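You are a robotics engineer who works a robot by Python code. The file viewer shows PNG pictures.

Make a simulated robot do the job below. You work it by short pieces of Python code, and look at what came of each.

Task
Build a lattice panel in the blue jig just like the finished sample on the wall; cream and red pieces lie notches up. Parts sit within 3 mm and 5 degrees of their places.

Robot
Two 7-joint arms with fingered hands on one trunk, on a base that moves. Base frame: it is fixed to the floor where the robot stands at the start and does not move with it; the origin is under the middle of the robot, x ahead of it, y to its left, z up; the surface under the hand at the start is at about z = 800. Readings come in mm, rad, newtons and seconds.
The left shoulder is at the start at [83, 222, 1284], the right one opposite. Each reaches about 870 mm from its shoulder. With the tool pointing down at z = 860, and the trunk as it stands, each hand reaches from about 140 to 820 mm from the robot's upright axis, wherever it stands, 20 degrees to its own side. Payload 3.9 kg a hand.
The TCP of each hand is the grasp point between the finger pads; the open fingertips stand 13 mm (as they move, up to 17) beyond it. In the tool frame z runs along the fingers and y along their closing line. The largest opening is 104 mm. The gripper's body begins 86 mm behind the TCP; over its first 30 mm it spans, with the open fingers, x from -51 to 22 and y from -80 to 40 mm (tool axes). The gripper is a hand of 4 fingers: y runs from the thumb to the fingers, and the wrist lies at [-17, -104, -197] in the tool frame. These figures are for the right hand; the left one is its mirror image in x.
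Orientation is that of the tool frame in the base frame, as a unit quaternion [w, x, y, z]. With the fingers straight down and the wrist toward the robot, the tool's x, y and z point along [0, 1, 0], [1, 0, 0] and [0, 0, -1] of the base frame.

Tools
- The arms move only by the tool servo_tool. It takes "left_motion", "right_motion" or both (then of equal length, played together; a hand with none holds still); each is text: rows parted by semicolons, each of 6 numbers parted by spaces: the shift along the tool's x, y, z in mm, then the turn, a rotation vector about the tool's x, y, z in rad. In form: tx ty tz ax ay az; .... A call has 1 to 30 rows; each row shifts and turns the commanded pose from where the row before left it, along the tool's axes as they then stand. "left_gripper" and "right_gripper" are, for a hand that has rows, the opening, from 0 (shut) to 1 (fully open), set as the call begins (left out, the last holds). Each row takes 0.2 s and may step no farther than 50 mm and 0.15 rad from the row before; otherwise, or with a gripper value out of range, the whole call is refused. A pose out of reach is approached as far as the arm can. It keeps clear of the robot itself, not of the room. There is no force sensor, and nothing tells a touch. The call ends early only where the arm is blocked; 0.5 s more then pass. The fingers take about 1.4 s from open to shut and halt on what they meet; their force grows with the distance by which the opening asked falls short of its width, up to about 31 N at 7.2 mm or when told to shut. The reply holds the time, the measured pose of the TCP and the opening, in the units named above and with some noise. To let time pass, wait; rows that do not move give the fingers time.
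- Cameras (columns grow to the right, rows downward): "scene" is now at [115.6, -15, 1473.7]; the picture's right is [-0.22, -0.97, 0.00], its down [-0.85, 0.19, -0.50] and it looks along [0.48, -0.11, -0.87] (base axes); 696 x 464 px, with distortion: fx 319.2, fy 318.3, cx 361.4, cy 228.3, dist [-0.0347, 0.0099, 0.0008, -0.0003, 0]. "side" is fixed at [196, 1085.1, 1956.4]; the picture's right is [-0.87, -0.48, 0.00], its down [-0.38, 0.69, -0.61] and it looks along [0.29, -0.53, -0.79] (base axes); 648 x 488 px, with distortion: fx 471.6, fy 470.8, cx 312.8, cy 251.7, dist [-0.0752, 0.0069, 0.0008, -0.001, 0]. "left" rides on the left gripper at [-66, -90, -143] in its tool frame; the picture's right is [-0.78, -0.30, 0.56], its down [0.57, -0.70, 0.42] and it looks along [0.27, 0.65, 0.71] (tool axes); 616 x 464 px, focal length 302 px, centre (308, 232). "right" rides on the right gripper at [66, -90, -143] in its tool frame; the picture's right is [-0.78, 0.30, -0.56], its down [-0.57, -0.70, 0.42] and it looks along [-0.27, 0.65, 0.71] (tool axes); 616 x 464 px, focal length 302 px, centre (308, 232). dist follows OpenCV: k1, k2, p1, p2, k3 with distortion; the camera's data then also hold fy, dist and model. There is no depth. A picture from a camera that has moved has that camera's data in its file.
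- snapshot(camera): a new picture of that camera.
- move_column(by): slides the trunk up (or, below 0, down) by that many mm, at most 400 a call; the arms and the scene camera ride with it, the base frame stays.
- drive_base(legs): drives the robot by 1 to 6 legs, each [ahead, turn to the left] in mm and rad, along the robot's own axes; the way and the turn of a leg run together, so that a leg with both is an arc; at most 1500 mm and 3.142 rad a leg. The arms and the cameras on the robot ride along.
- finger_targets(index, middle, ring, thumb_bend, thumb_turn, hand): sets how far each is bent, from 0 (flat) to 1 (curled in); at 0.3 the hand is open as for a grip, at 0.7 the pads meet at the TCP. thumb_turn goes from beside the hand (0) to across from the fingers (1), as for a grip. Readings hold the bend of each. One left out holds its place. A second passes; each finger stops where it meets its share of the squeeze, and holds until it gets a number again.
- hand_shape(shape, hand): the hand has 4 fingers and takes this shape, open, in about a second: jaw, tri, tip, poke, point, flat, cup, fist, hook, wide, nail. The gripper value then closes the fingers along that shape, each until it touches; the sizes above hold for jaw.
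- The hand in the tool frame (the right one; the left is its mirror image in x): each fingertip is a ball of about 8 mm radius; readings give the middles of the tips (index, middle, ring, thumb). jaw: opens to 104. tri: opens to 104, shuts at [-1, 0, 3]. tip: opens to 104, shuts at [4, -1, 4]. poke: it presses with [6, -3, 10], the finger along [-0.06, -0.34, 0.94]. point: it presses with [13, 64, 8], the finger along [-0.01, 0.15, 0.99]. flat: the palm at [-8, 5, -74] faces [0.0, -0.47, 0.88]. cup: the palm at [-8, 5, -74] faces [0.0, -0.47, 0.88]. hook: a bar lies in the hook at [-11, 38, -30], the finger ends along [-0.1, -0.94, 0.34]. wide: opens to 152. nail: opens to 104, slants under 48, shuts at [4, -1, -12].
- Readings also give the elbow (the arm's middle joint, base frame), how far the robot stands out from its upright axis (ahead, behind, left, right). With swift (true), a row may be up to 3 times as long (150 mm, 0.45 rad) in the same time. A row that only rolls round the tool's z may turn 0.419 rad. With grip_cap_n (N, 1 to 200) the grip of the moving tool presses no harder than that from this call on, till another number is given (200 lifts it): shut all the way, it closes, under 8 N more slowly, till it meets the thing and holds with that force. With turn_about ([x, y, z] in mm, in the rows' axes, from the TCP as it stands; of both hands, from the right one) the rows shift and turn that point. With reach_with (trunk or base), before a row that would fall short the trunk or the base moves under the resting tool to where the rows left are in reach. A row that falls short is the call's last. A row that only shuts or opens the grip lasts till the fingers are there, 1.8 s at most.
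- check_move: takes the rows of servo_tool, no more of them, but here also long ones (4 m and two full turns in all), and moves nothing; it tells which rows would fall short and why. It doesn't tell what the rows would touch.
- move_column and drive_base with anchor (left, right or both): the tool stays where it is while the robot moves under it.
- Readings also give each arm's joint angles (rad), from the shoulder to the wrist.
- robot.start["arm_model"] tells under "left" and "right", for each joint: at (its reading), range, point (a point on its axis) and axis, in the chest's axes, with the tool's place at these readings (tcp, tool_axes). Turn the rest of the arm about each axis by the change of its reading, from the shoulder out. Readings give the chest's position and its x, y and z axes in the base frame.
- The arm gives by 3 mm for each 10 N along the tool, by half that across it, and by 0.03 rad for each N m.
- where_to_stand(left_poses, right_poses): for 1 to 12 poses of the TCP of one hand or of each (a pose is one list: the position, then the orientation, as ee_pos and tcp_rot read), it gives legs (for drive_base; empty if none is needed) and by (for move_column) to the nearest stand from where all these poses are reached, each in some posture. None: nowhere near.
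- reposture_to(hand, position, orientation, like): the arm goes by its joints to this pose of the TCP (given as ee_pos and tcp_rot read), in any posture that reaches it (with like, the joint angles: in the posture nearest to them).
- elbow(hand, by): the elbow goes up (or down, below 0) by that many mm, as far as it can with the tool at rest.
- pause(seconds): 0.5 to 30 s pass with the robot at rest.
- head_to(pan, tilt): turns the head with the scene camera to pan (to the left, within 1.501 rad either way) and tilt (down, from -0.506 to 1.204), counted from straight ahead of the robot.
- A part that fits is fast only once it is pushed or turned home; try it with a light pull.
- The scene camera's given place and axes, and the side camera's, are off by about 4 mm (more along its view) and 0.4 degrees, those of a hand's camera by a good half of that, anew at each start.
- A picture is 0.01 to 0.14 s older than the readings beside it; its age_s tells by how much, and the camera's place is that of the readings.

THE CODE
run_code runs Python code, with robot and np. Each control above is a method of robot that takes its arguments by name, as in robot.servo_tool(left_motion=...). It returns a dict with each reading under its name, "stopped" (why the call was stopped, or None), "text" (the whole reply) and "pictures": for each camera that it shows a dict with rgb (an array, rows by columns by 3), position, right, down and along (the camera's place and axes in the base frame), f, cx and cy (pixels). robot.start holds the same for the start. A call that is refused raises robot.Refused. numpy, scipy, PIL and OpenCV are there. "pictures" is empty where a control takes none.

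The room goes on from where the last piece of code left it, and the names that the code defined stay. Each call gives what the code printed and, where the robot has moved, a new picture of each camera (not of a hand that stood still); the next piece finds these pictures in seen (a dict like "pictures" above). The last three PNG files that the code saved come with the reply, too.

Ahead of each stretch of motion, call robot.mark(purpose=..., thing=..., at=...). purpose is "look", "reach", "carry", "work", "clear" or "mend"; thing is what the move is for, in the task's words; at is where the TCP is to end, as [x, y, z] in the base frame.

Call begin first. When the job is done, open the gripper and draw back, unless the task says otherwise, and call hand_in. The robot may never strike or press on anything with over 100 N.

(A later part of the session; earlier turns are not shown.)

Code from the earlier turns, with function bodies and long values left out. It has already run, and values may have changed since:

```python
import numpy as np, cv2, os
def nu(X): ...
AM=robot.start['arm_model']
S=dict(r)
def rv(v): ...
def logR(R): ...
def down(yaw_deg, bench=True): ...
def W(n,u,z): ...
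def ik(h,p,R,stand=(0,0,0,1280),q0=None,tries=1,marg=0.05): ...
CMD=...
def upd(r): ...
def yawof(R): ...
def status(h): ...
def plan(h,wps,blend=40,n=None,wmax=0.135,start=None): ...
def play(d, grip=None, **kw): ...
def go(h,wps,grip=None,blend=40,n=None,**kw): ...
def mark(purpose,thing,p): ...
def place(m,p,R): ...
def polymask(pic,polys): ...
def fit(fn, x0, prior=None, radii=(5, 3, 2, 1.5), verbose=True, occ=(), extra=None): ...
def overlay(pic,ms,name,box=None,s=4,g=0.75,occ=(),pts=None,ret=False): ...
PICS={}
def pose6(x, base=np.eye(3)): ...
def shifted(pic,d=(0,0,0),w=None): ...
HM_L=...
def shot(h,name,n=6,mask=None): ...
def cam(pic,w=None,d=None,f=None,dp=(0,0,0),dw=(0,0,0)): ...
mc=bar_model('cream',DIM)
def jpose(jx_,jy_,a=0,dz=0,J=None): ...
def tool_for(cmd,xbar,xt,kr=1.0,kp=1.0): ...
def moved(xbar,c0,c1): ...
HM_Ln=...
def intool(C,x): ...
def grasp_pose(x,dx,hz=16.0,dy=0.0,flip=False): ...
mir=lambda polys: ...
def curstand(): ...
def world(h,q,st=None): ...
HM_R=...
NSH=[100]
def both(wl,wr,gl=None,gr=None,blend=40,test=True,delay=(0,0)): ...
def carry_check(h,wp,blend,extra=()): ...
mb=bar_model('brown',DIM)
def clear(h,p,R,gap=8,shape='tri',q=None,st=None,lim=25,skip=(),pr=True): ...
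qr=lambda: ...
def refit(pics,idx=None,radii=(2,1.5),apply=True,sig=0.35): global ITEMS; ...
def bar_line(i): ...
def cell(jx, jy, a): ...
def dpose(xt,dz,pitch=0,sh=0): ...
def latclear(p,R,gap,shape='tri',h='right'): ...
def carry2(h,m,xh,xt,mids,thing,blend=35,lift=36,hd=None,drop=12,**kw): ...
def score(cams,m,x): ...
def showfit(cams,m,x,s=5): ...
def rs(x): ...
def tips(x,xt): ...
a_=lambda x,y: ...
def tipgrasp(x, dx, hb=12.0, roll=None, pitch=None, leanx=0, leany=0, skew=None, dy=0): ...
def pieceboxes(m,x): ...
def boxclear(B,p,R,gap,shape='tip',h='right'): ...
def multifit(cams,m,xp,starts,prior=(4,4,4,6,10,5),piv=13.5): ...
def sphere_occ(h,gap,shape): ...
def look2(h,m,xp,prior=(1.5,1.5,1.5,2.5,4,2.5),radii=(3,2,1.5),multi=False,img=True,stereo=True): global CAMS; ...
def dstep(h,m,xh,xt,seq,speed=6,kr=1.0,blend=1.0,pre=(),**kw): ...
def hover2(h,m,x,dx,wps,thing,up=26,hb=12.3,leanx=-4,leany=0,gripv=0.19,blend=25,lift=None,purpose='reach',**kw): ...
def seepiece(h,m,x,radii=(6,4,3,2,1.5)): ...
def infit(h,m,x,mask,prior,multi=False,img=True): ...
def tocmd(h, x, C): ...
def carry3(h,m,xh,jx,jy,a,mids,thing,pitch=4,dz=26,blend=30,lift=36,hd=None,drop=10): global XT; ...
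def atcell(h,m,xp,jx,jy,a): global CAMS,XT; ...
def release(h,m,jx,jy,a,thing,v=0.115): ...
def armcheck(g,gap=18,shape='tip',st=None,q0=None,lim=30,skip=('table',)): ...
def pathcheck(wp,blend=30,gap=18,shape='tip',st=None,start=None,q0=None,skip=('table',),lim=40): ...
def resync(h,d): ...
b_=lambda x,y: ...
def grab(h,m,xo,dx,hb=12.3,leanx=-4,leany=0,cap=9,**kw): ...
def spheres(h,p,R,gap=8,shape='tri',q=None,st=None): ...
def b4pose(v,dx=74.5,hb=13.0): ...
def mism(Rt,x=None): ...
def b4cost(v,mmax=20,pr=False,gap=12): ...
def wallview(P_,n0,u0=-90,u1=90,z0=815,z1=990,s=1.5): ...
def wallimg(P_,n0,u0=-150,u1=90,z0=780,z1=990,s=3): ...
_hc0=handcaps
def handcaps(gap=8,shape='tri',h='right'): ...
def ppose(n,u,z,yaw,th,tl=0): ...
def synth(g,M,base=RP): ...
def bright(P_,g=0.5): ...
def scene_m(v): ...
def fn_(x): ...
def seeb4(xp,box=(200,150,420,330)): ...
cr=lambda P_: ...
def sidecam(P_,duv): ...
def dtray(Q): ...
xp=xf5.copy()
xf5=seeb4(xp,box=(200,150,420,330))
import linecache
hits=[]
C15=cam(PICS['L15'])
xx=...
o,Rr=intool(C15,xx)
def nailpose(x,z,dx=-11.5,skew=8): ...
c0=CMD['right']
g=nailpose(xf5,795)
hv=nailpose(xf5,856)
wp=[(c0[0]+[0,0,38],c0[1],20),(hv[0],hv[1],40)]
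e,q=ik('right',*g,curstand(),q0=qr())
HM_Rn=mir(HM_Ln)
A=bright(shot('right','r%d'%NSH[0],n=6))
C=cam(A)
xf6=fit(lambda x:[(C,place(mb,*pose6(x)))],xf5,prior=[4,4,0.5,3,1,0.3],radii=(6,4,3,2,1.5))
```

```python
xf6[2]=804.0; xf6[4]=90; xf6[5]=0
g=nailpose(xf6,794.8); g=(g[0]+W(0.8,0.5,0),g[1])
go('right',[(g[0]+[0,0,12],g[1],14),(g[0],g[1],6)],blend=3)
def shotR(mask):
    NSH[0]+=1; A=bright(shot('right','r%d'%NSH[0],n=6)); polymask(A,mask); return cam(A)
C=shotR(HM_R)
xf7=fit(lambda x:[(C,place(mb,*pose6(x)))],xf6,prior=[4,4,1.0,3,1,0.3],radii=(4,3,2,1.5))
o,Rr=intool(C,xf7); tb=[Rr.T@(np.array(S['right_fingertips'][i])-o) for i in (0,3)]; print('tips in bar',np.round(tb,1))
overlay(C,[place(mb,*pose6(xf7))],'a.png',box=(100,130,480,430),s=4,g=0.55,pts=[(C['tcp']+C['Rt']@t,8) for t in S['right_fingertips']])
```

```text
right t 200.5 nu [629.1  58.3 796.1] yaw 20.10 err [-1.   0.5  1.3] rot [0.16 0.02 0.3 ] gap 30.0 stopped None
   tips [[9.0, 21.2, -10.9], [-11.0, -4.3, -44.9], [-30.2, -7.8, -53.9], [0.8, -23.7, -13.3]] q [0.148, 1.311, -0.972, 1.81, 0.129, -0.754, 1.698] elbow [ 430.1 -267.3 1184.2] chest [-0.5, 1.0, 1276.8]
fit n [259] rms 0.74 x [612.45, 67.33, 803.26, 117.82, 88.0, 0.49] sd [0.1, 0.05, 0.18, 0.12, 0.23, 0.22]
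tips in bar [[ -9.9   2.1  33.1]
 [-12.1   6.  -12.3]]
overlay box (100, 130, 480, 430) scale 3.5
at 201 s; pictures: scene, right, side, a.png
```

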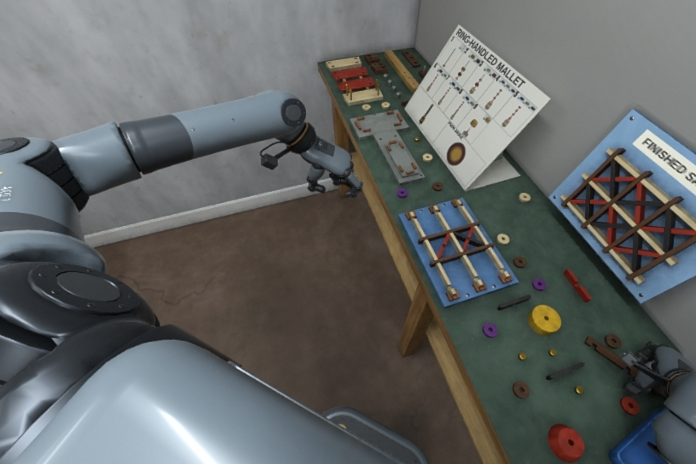

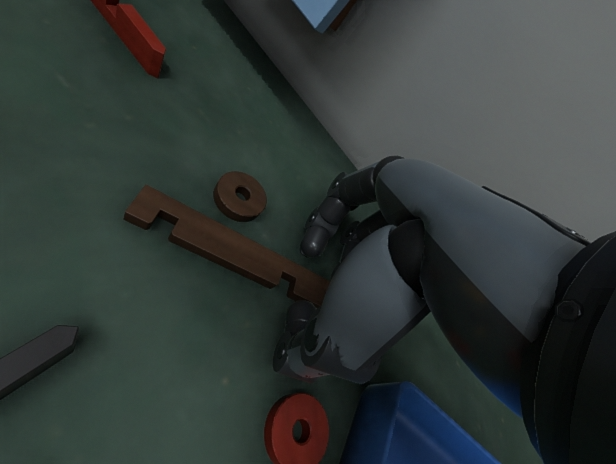

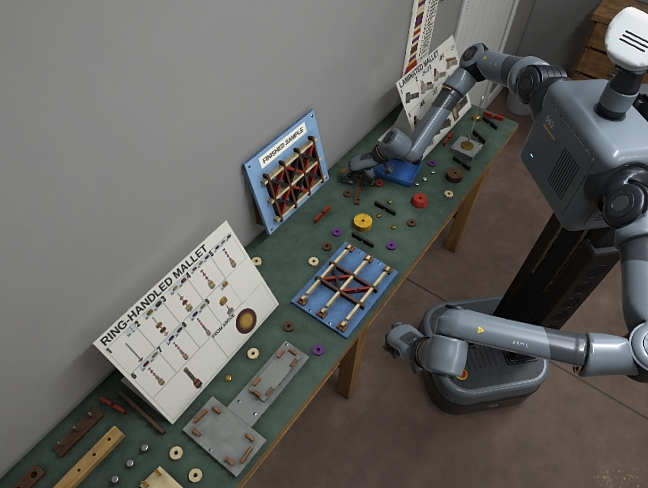

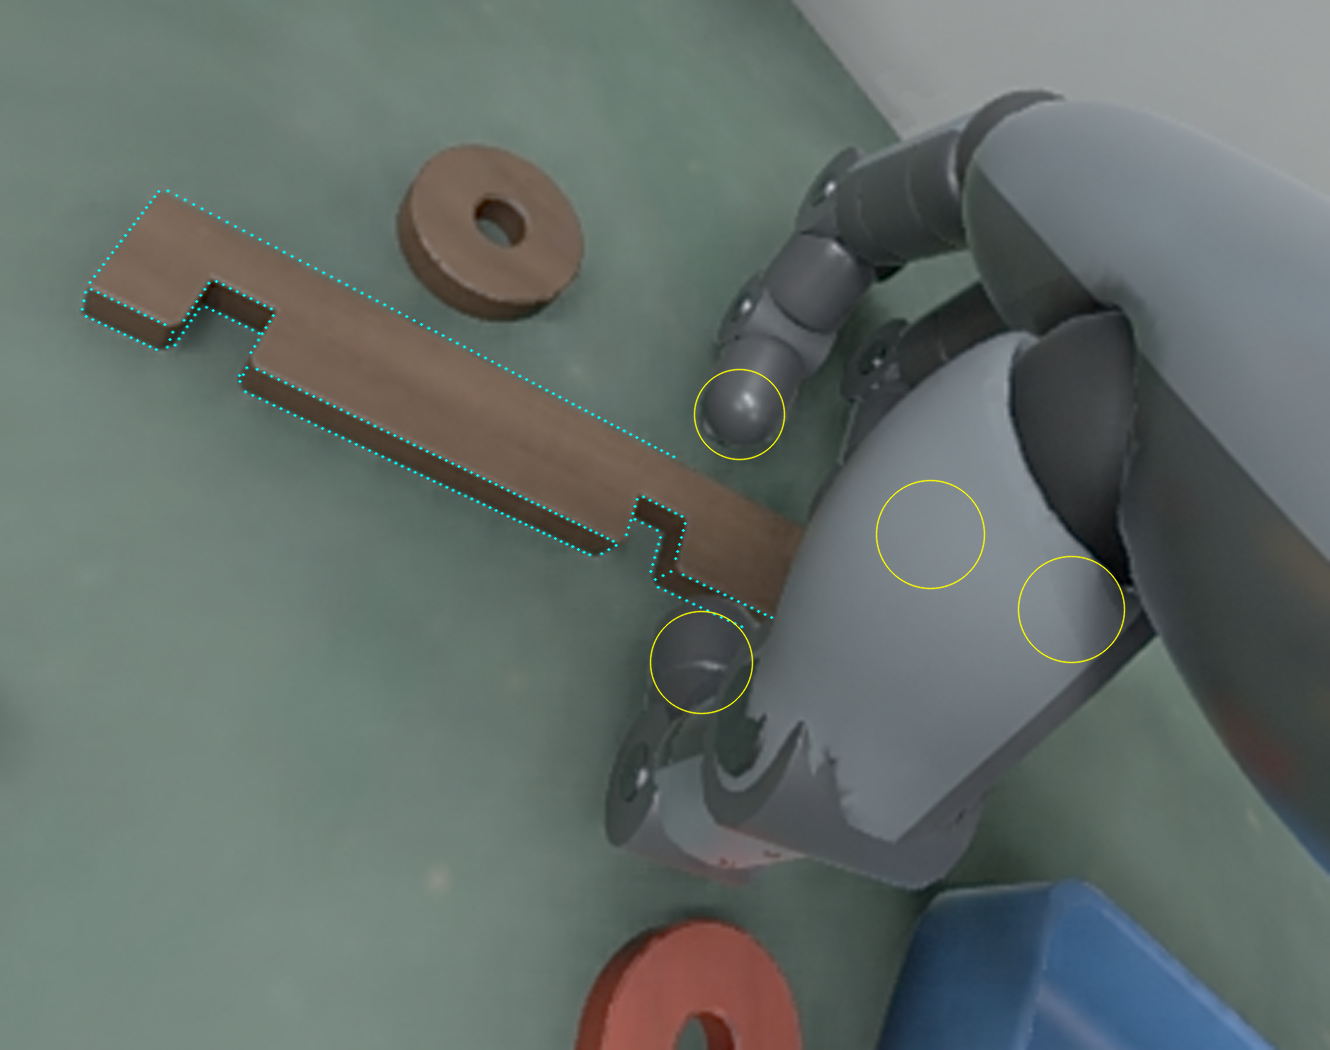

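```python
c0=CMD['right']; play({'right':[(c0[0]-[0,0,1.0],c0[1])]*3},{'right':0},grip_cap_n=5); status('right')
assert 10<S['right_finger_gap']<20
c0=CMD['right']
go('right',[(c0[0]+[0,0,24],c0[1],8)],n=3)
C=shotR(HM_Rn)
xp=xf7.copy(); xp[2]+=23; xp[4]=90
xh=fit(lambda x:[(C,place(mb,*pose6(x)))],xp,prior=[4,4,3,4,6,4],radii=(9,6,4,3,2,1.5))
o,Rr=intool(C,xh); tb=[Rr.T@(np.array(S['right_fingertips'][i])-o) for i in (0,3)]; print('tips in bar',np.round(tb,1)); print(np.round(o,1),'\n',np.round(Rr,3))
overlay(C,[place(mb,*pose6(xh))],'a.png',box=(100,130,480,430),s=4,g=0.55,pts=[(C['tcp']+C['Rt']@t,8) for t in S['right_fingertips']])
```

```text
right t 201.6 nu [628.8  58.7 795.7] yaw 20.10 err [-1.3  0.9  1.9] rot [ 0.25 -0.05  0.3 ] gap 15.8 stopped None
   tips [[7.6, 11.7, -12.0], [-11.0, -4.3, -44.9], [-30.2, -7.8, -53.9], [1.2, -18.8, -13.4]] q [0.148, 1.307, -0.972, 1.808, 0.127, -0.754, 1.698] elbow [ 429.1 -263.5 1182.3] chest [-1.0, 1.0, 1276.8]
right t 202.7 nu [628.8  56.4 818.5] yaw 20.10 err [-1.3 -1.4  0.7] rot [0.16 0.02 0.3 ] gap 12.7 stopped None
   tips [[7.6, 11.7, -12.0], [-11.0, -3.3, -53.9], [-29.7, -6.9, -61.8], [-0.5, -17.6, -12.4]] q [0.162, 1.377, -0.974, 1.88, 0.169, -0.771, 1.705] elbow [ 437.  -268.8 1204.6] chest [0.8, 0.3, 1278.8]
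fit n [204] rms 0.66 x [615.31, 66.23, 824.93, 122.59, 64.5, 2.32] sd [0.12, 0.06, 0.24, 0.2, 0.23, 0.4]
tips in bar [[-10.4  -4.2  20.6]
 [-12.    9.1  -6.7]]
[ 13.1 -10.4  -6.5] 
 [[ 0.975 -0.052  0.216]
 [-0.218 -0.426  0.878]
 [ 0.047 -0.903 -0.427]]
overlay box (100, 130, 480, 430) scale 3.5
at 203 s; pictures: scene, right, side, a.png
```

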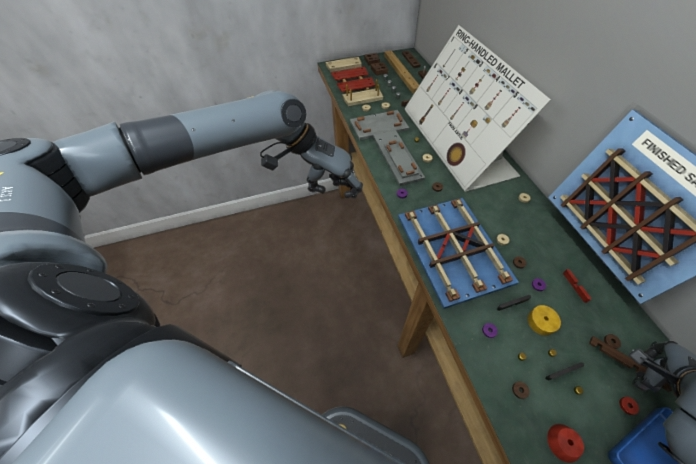

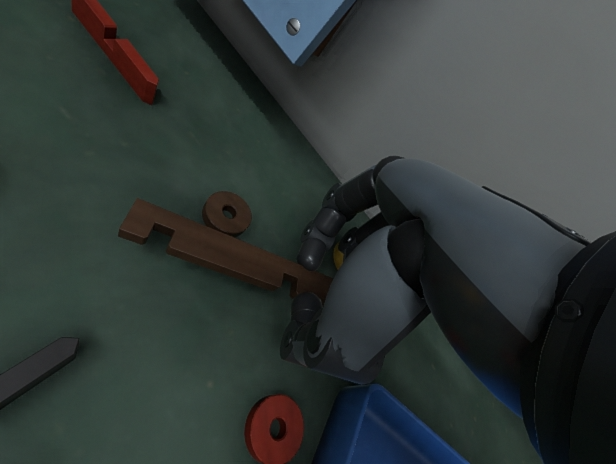

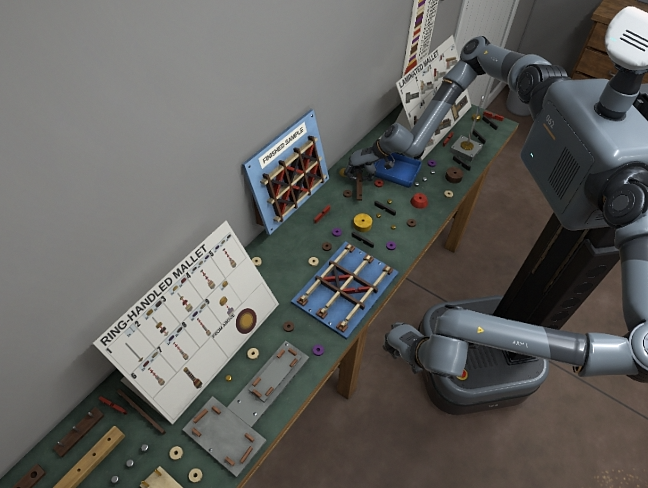

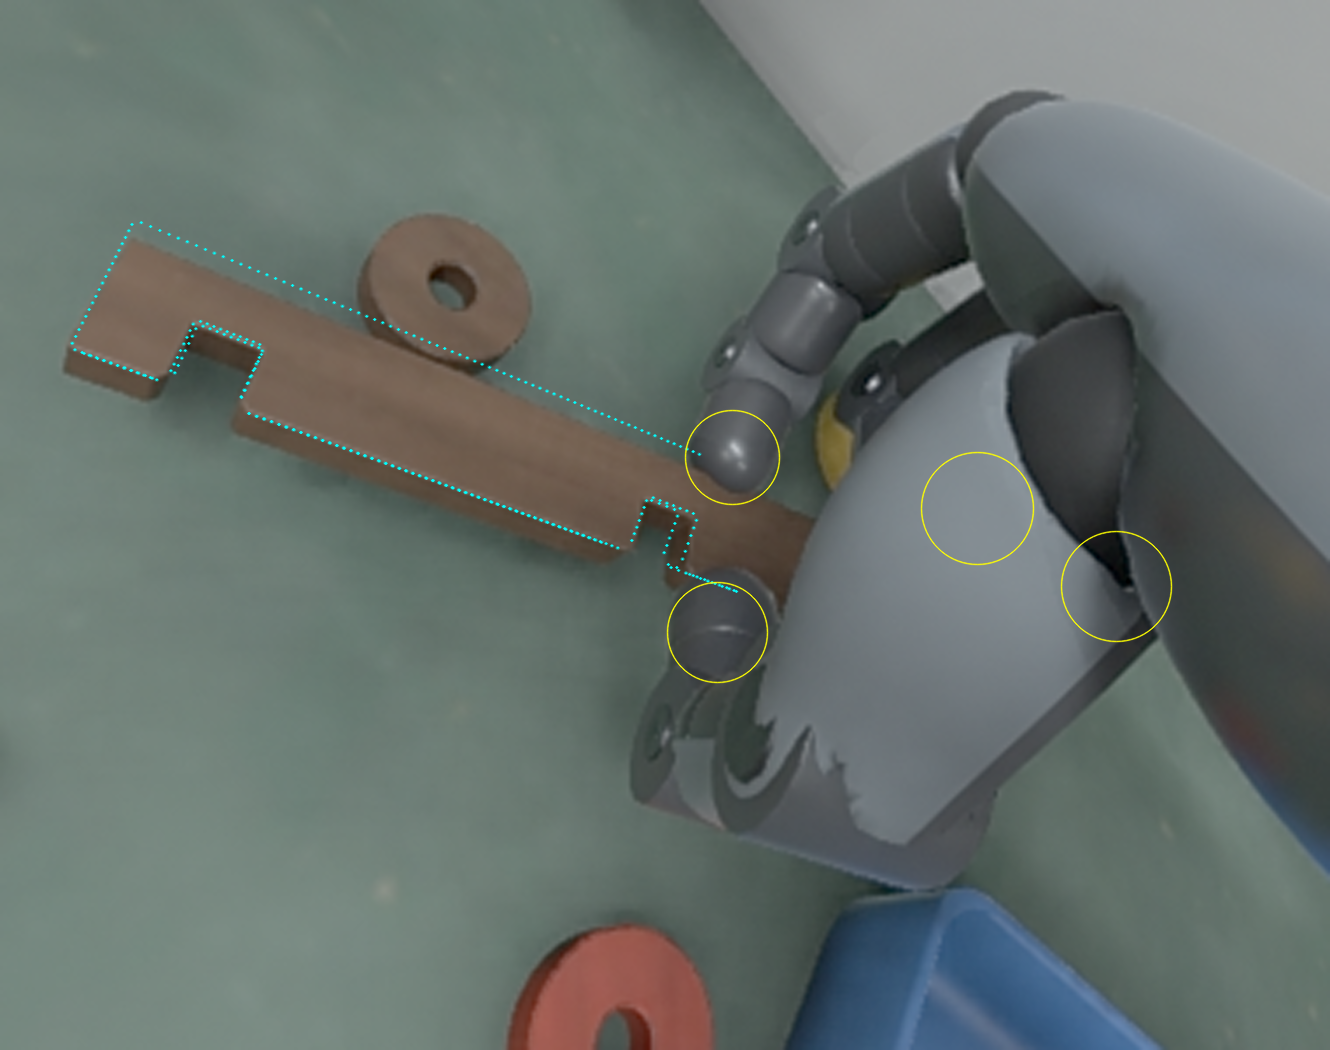

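```python
xp=np.array([613.5,66,826.5,122,90,2.])
xh=fit(lambda x:[(C,place(mb,*pose6(x)))],xp,prior=[4,4,3,4,3,4],radii=(4,3,2,1.5))
o,Rr=intool(C,xh); tb=[Rr.T@(np.array(S['right_fingertips'][i])-o) for i in (0,3)]; print('tips in bar',np.round(tb,1)); print(np.round(o,1),'\n',np.round(Rr,3))
overlay(C,[place(mb,*pose6(xh))],'a.png',box=(100,130,480,430),s=4,g=0.55,pts=[(C['tcp']+C['Rt']@t,8) for t in S['right_fingertips']])
st=curstand(); ql=np.array(S['left_joint angles']); print(np.round(AM['left']['range'],2).tolist())
for dxl,ang_ in ((36,0),(36,180)):
    xt=jpose(-102,0,90,0); xt[3]+=0
    for a in (90,270):
        xt=jpose(-102,0,a,0); g=grasp_pose(xt,36,17)
        if ang_==0:
            e,q=ik('left',*g,st,q0=ql,tries=6); print(a,'yaw %.0f'%yawof(g[1]),nu(g[0]),'e %.1f'%e,np.round(q,2),'elbow',nu(world('left',q)[2][3]))
for XHO in ([400,300,960,110,28,0],[380,330,950,90,28,0],[380,330,950,120,30,0],[350,300,950,100,30,0]):
    XHO=np.array(XHO,float); cR=tool_for(CMD['right'],xh,XHO); gL=grasp_pose(XHO,37,17)
    e,q=ik('right',*cR,st,q0=qr()); e2,q2=ik('left',*gL,st,q0=ql)
    print(XHO,'R %.1f'%e,np.round(q,2),nu(world('right',q)[2][3]),'L %.1f'%e2,np.round(q2,2),nu(world('left',q2)[2][3]))
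```

```text
fit n [253] rms 0.68 x [612.78, 64.96, 826.94, 122.27, 88.7, 2.88] sd [0.1, 0.04, 0.18, 0.15, 0.22, 0.3]
tips in bar [[-10.5   2.5  23.3]
 [-12.2   3.3  -7. ]]
[ 12.8 -13.2  -8.5] 
 [[ 0.976  0.051  0.213]
 [-0.212 -0.03   0.977]
 [ 0.056 -0.998 -0.019]]
overlay box (100, 130, 480, 430) scale 3.5
[[-1.15, 2.97], [-0.4, 2.57], [-2.57, 2.57], [0.03, 2.51], [-2.86, 2.86], [-2.01, 2.01], [-3.0, 3.0]]
90 yaw 90 [384.1 338.4 829.3] e 0.2 [ 0.43 -0.06 -0.96  1.29 -0.32 -1.71  1.78] elbow [  21.8  265.3 1022.9]
270 yaw -90 [456.1 338.  829.3] e 14.8 [ 1.37 -0.31  2.37  0.47  1.61  1.41  0.7 ] elbow [ 164.3  303.3 1184. ]
[400. 300. 960. 110.  28.   0.] R 0.0 [ 0.32  0.44 -1.25  1.63 -1.19 -1.79  2.03] [ 348.9  -97.5 1023.2] L 0.0 [ 1.08  0.47 -1.12  1.66  1.05 -1.54  0.86] [  49.6  444.7 1176.8]
[380. 330. 950.  90.  28.   0.] R 0.1 [ 0.3   0.01 -1.05  1.2  -1.34 -1.96  1.99] [ 258.9  -16.3 1006.2] L 0.0 [ 1.1   0.52 -1.14  1.62  1.13 -1.46  0.46] [  42.4  452.8 1184.9]
[380. 330. 950. 120.  30.   0.] R 0.0 [ 0.31  0.44 -1.25  1.62 -1.21 -1.61  2.05] [ 348.   -98.3 1022.7] L 0.0 [ 1.02  0.56 -1.09  1.71  1.06 -1.57  0.98] [  22.8  456.9 1171.4]
[350. 300. 950. 100.  30.   0.] R 0.1 [ 0.27  0.21 -1.24  1.48 -1.26 -1.96  1.97] [ 291.6  -63.4 1002.9] L 0.1 [ 1.03  0.57 -1.13  1.8   1.08 -1.54  0.72] [  19.9  458.5 1172. ]
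at 203 s; pictures: a.png
```

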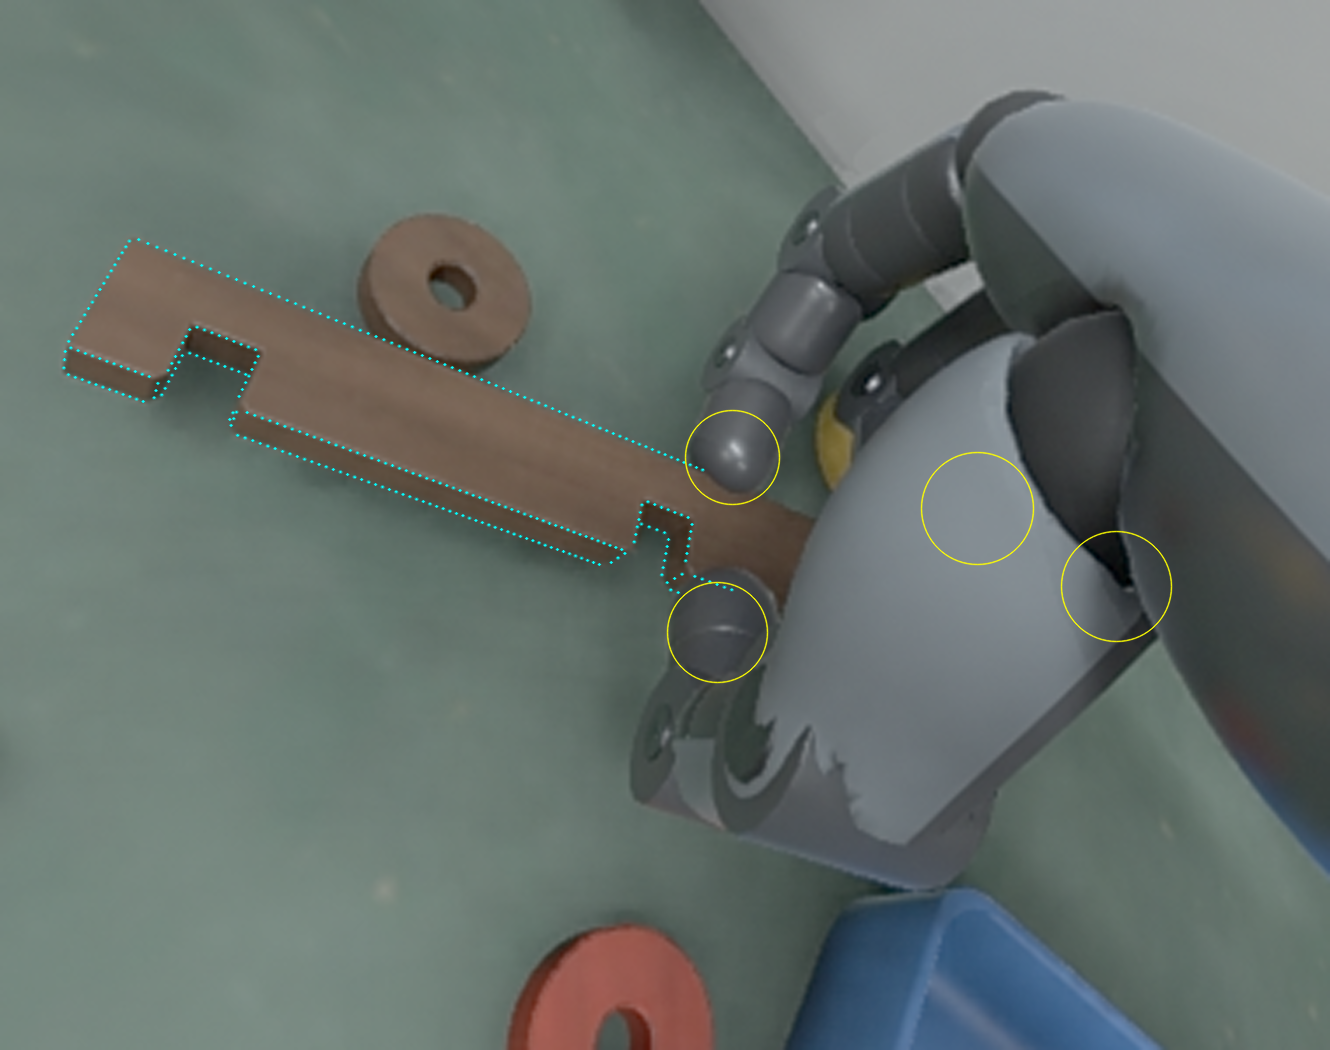

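```python
_hc1=handcaps
def handcaps(gap=8,shape='tri',h='right'):
    if shape!='nail': return _hc1(gap,shape,h)
    e=max(gap/2-7,0); ch=lambda nm,P,r:[(nm,np.array(P[i],float),np.array(P[i+1],float),r[i],r[i+1]) for i in range(len(P)-1)]
    c=[t for t in _hc0(2,'tip','right') if t[0] not in('index','thumb')]
    c+=ch('index',[(8,12+e,-12.5),(9,23+e,-20),(11,42+.6*e,-35),(13,31,-79)],[8,9,10,12])+ch('thumb',[(0,-17-e,-13),(0,-36-e,-24),(0,-48-.6*e,-48),(2,-33,-96)],[9,11,15,20])
    if h=='left': c=[(n_,a*[-1,1,1],b*[-1,1,1],r0,r1) for n_,a,b,r0,r1 in c]
    return c
def hh(cL,gl,sl,cR,gr,sr,qL=None,qR=None):
    A,ra,na=spheres('left',*cL,gl,sl,qL); B,rb,nb=spheres('right',*cR,gr,sr,qR)
    D=np.linalg.norm(A[:,None]-B[None],axis=2)-ra[:,None]-rb[None]; i,j=np.unravel_index(D.argmin(),D.shape); return round(float(D[i,j]),1),str(na[i]),str(nb[j])
XHO=np.array([420,320,910,130,30,0.]); cR=tool_for(CMD['right'],xh,XHO); gL=grasp_pose(XHO,38,17,0.8)
e,qR=ik('right',*cR,st,q0=qr()); e2,qL=ik('left',*gL,st,q0=ql); print(e,np.round(qR,2),e2,np.round(qL,2))
for back in (0,20,40,70): print(back,hh((gL[0]-gL[1][:,2]*back,gL[1]),26,'tri',cR,14,'nail',qL,qR),hh((gL[0]-gL[1][:,2]*back,gL[1]),8,'tri',cR,40,'nail',qL,qR))
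c0=CMD['right']; pre=(gL[0]-gL[1][:,2]*62,gL[1])
Rm=lambda a,b,t:rv(logR(b@a.T)*t)@a
wr=[(c0[0]+W(-8,4,40),c0[1],20),(W(520,190,915),Rm(c0[1],cR[1],0.5),30),(cR[0],cR[1],30)]
pathcheck(wr,blend=40,gap=14,shape='nail',lim=40)
cl=CMD['left']; wl=[(W(320,500,985),Rm(cl[1],pre[1],0.6),35),(pre[0],pre[1],25)]
pl=plan('left',wl,50); pr=plan('right',wr,40); print(len(pl),len(pr))
q=ql
for p,R in pl[::2]+[gL]:
    e,q=ik('left',p,R,st,q0=q); print(nu(p),round(e,1),np.round(q,2),hh((p,R),26,'tri',cR,14,'nail',q,qR))
```

```text
0.013982131132360003 [ 0.22  0.57 -1.14  1.57 -1.32 -1.29  2.24] 0.015177470102156369 [ 1.    0.41 -1.12  1.51  0.96 -1.53  1.11]
0 (28.5, 'thumb', 'index') (29.2, 'thumb', 'index')
20 (31.4, 'thumb', 'index') (30.2, 'index', 'index')
40 (33.7, 'thumb', 'index') (32.6, 'index', 'index')
70 (41.8, 'thumb', 'index') (41.1, 'thumb', 'index')
14 rows; end q [ 0.29  0.6  -1.22  1.58 -1.26 -1.35  2.26] e 0.0 {}
13 14
[179.5 581.8 940.5] 0.1 [ 0.52  1.3  -0.7   1.82  1.73 -0.93 -0.71] (273.2, 'index', 'cam')
[236.8 548.5 958.6] 0.1 [ 0.69  1.2  -0.85  1.89  1.42 -0.99 -0.13] (243.7, 'index', 'cam')
[293.4 514.9 976.1] 0.1 [ 0.85  1.02 -0.94  1.85  1.23 -1.17  0.31] (207.9, 'index', 'index')
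[337.9 477.8 983.1] 0.0 [ 0.97  0.85 -1.01  1.76  1.15 -1.31  0.6 ] (162.0, 'index', 'index')
[370.7 440.4 981.7] 0.1 [ 1.04  0.7  -1.06  1.68  1.11 -1.41  0.8 ] (117.3, 'index', 'index')
[402.5 403.  979.6] 0.1 [ 1.11  0.55 -1.1   1.56  1.1  -1.49  0.97] (75.2, 'index', 'index')
[426.4 374.9 978. ] 0.1 [ 1.16  0.42 -1.12  1.44  1.11 -1.54  1.08] (38.3, 'thumb', 'index')
[402.6 355.  924.3] 0.1 [ 1.06  0.44 -1.19  1.52  1.03 -1.48  1.15] (28.5, 'thumb', 'index')
at 203 s; pictures: none, as the robot has not moved
```

```python
gL=grasp_pose(XHO,35,17,0.8); pre=(gL[0]-gL[1][:,2]*55,gL[1])
wl=[(W(320,500,985),Rm(cl[1],pre[1],0.6),35),(pre[0],pre[1],25)]
mark('mend','brown bar, hand-over to turn it notches down',cR[0])
upd(robot.hand_shape(shape='tri',hand='left'))
c0=CMD['right']
both(wl,wr,gl=0.27,blend=40)
xp=moved(xh,c0,CMD['right'])
CR=shotR(HM_Rn)
NSH[0]+=1; B=bright(shot('left','l%d'%NSH[0],n=6)); polymask(B,HM_L); CL=cam(B)
xR=fit(lambda x:[(CR,place(mb,*pose6(x)))],xp,prior=[4,4,3,4,3,4],radii=(8,5,3,2,1.5))
o,Rr=intool(CR,xR); print(np.round(o,1),'\n',np.round(Rr,3))
overlay(CR,[place(mb,*pose6(xR))],'a.png',box=(50,80,480,430),s=3,g=0.55)
overlay(CL,[place(mb,*pose6(xR))],'b.png',box=(0,0,616,464),s=2.4,g=0.55)
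```

```text
left t 207.3 nu [424.8 371.3 972.7] yaw 39.97 err [-0.8  0.9  0.7] rot [-0.16  0.01  0.04] gap 27.1 stopped None
   tips [[-9.1, 22.0, 4.4], [11.0, 22.7, 3.9], [30.1, -6.9, -54.5], [0.0, -23.5, 2.9]] q [1.143, 0.403, -1.11, 1.435, 1.084, -1.55, 1.082] elbow [  72.9  438.1 1191.5] chest [0.1, 0.2, 1277.9]
right t 207.3 nu [437.4 316.8 918. ] yaw 17.30 err [-2.9 -0.8  3.9] rot [0.2  0.12 0.29] gap 12.6 stopped None
   tips [[7.6, 11.7, -12.0], [-11.2, -1.1, -55.8], [-30.6, -4.7, -62.7], [0.7, -17.2, -13.2]] q [0.281, 0.613, -1.218, 1.6, -1.26, -1.349, 2.248] elbow [ 373.  -138.2 1039.6] chest [0.1, 0.2, 1277.9]
fit n [250] rms 0.86 x [419.24, 320.77, 912.92, 132.07, 6.39, -2.05] sd [0.14, 0.12, 0.03, 0.32, 0.23, 0.04]
[ 12.5 -13.3  -6.3] 
 [[ 0.978 -0.077  0.193]
 [-0.207 -0.412  0.887]
 [ 0.011 -0.908 -0.419]]
overlay box (50, 80, 480, 430) scale 3.0
overlay box (0, 0, 616, 464) scale 2.0
at 207 s; pictures: scene, right, left, side, a.png, b.png
```

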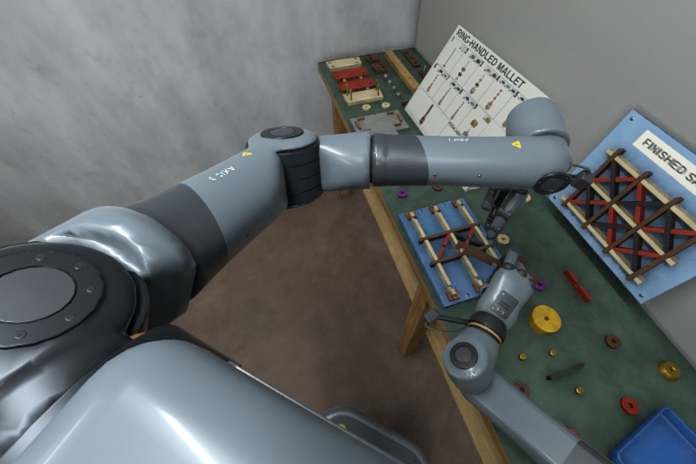

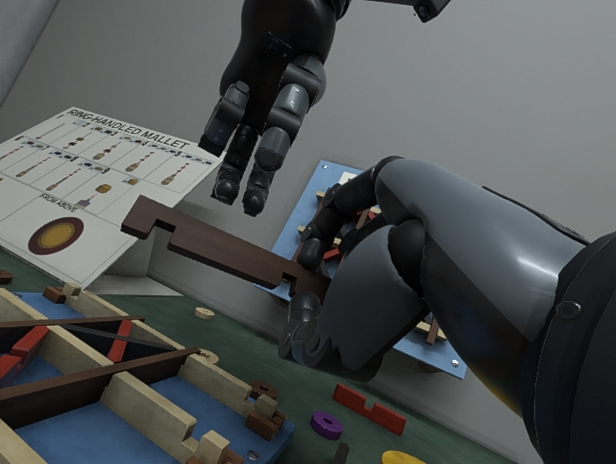

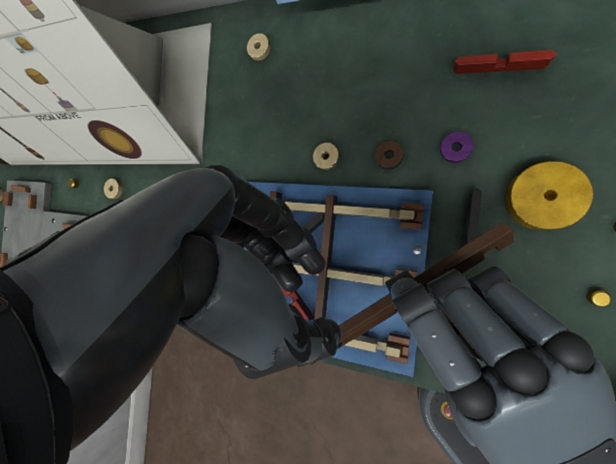

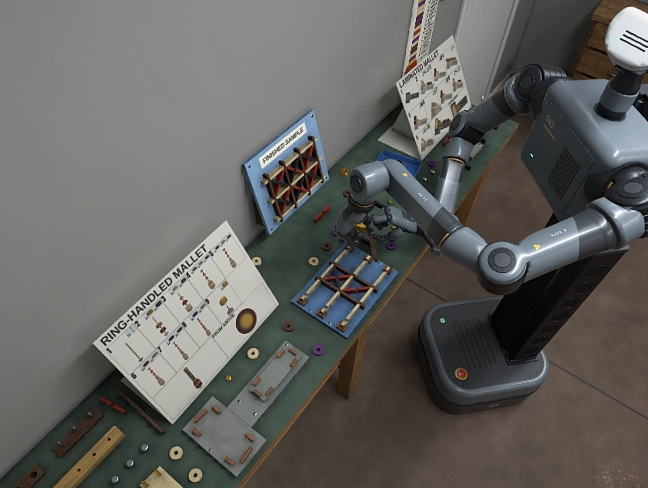

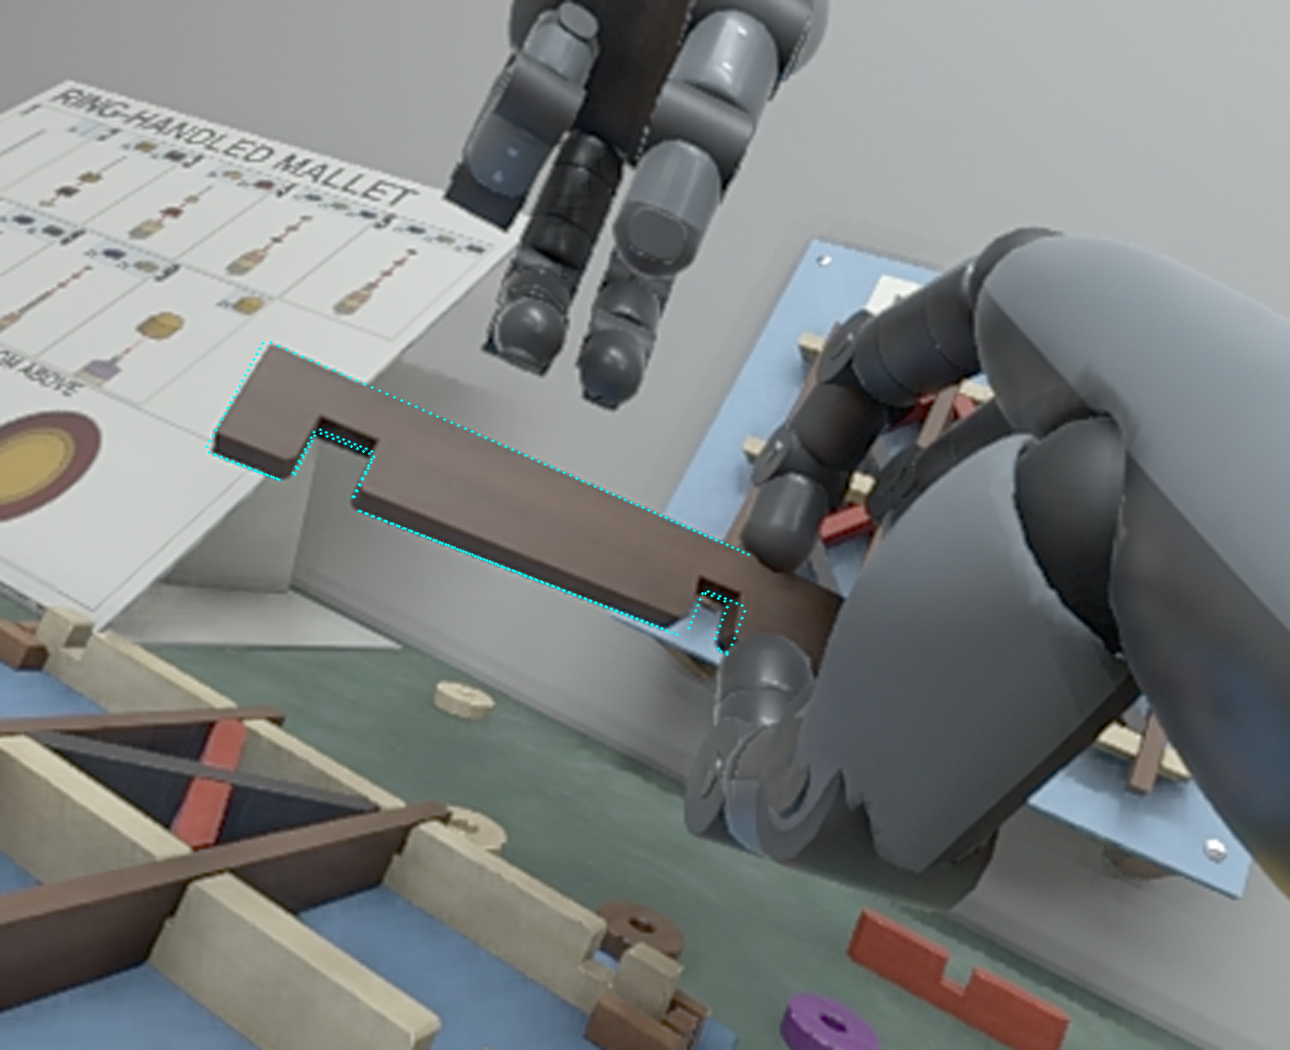

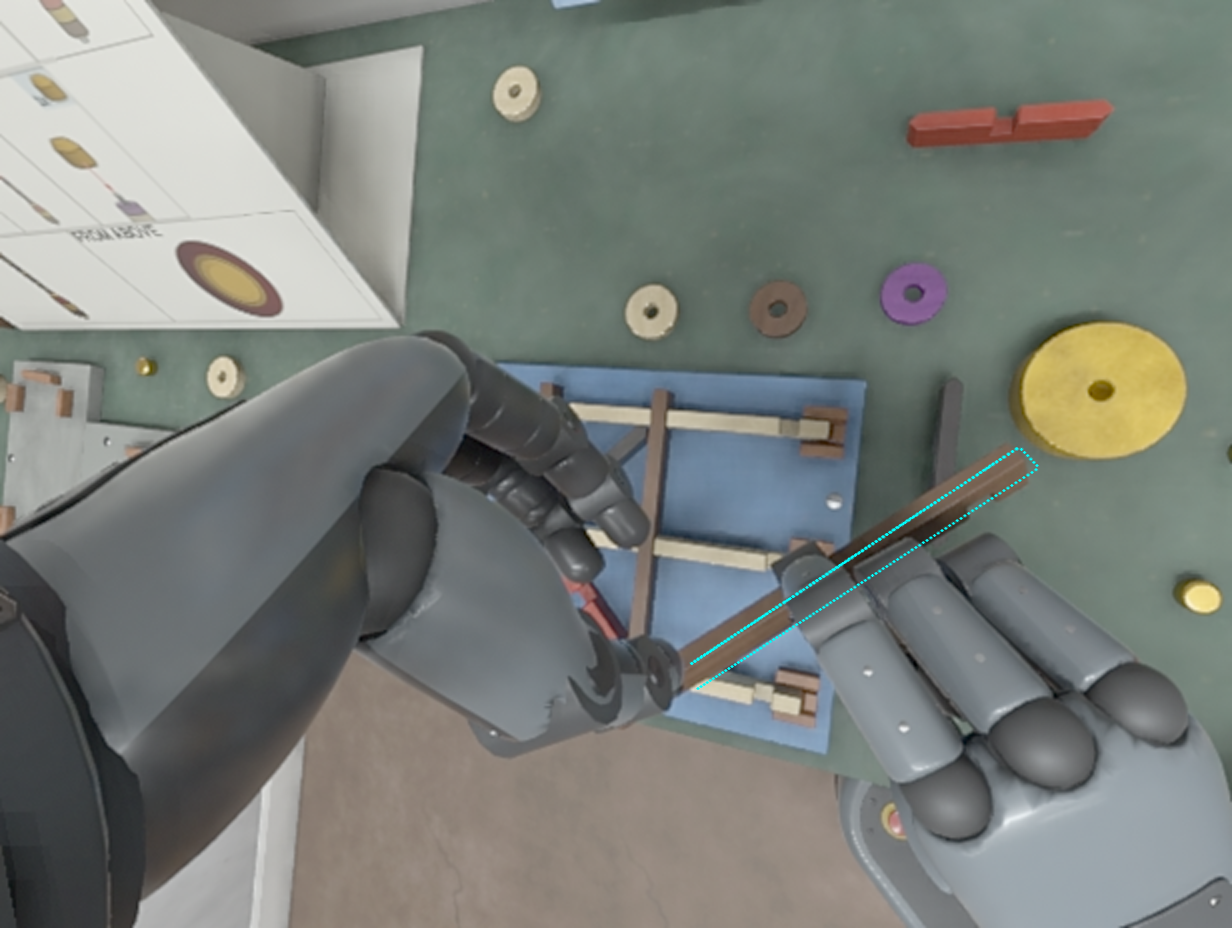

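```python
resync('right',(-2.5,-0.5,3.2))
xq=xp.copy(); xq[:3]+=[-2.9,-0.8,3.9]
xR=fit(lambda x:[(CR,place(mb,*pose6(x)))],xq,prior=[2,2,2,2,1.5,3],radii=(3,2,1.5))
o,Rr=intool(CR,xR); print(np.round(o,1),'\n',np.round(Rr,3))
polymask(B,HM_L+[[(383,278),(405,268),(425,280),(460,268),(495,265),(616,360),(616,464),(440,464),(400,320)]]); CL=cam(B)
def cs(C_,d):
    q=shifted(C_,W(*d)); q['src']=C_.get('src',C_); return q
z=fit(lambda z:[(CR,place(mb,*pose6(z[:6]))),(CL,place(mb,*pose6(z[:6]+np.r_[z[6:],0,0,0])))],np.r_[xR,0,0,0],prior=[2,2,2,2,1.5,3,3,3,3],radii=(4,3,2,1.5))
xR=z[:6]; xL=z[:6]+np.r_[z[6:],0,0,0]; print(xL)
overlay(CR,[place(mb,*pose6(xR))],'a.png',box=(50,80,480,430),s=3,g=0.55)
overlay(CL,[place(mb,*pose6(xL))],'b.png',box=(280,180,560,400),s=5,g=0.55)
# left fingertips as seen by the right camera
pl_,Rl_=CL['tcp'],CL['Rt']
overlay(CR,[place(mb,*pose6(xR))],'c.png',box=(150,80,380,300),s=5,g=0.55,pts=[(pl_+Rl_@np.array(t)-W(*z[6:]),8) for t in S['left_fingertips']])
```

```text
fit n [226] rms 1.06 x [419.46, 321.11, 914.44, 130.03, 23.49, 0.08] sd [0.19, 0.12, 0.05, 0.42, 0.39, 0.07]
[ 13.  -11.9  -6.8] 
 [[ 0.974  0.029  0.226]
 [-0.22  -0.144  0.965]
 [ 0.06  -0.989 -0.134]]
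fit n [251, 161] rms 0.70 x [421.69, 323.85, 914.0, 130.6, 28.94, -1.97, -3.9, -4.34, -5.94] sd [0.14, 0.14, 0.03, 0.03, 0.17, 0.04, 0.16, 0.29, 0.97]
[417.78711106 319.51044914 908.06262728 130.60053291  28.94213338
  -1.97088192]
overlay box (50, 80, 480, 430) scale 3.0
overlay box (280, 180, 560, 400) scale 5.0
overlay box (150, 80, 380, 300) scale 5.0
at 207 s; pictures: a.png, b.png, c.png
```

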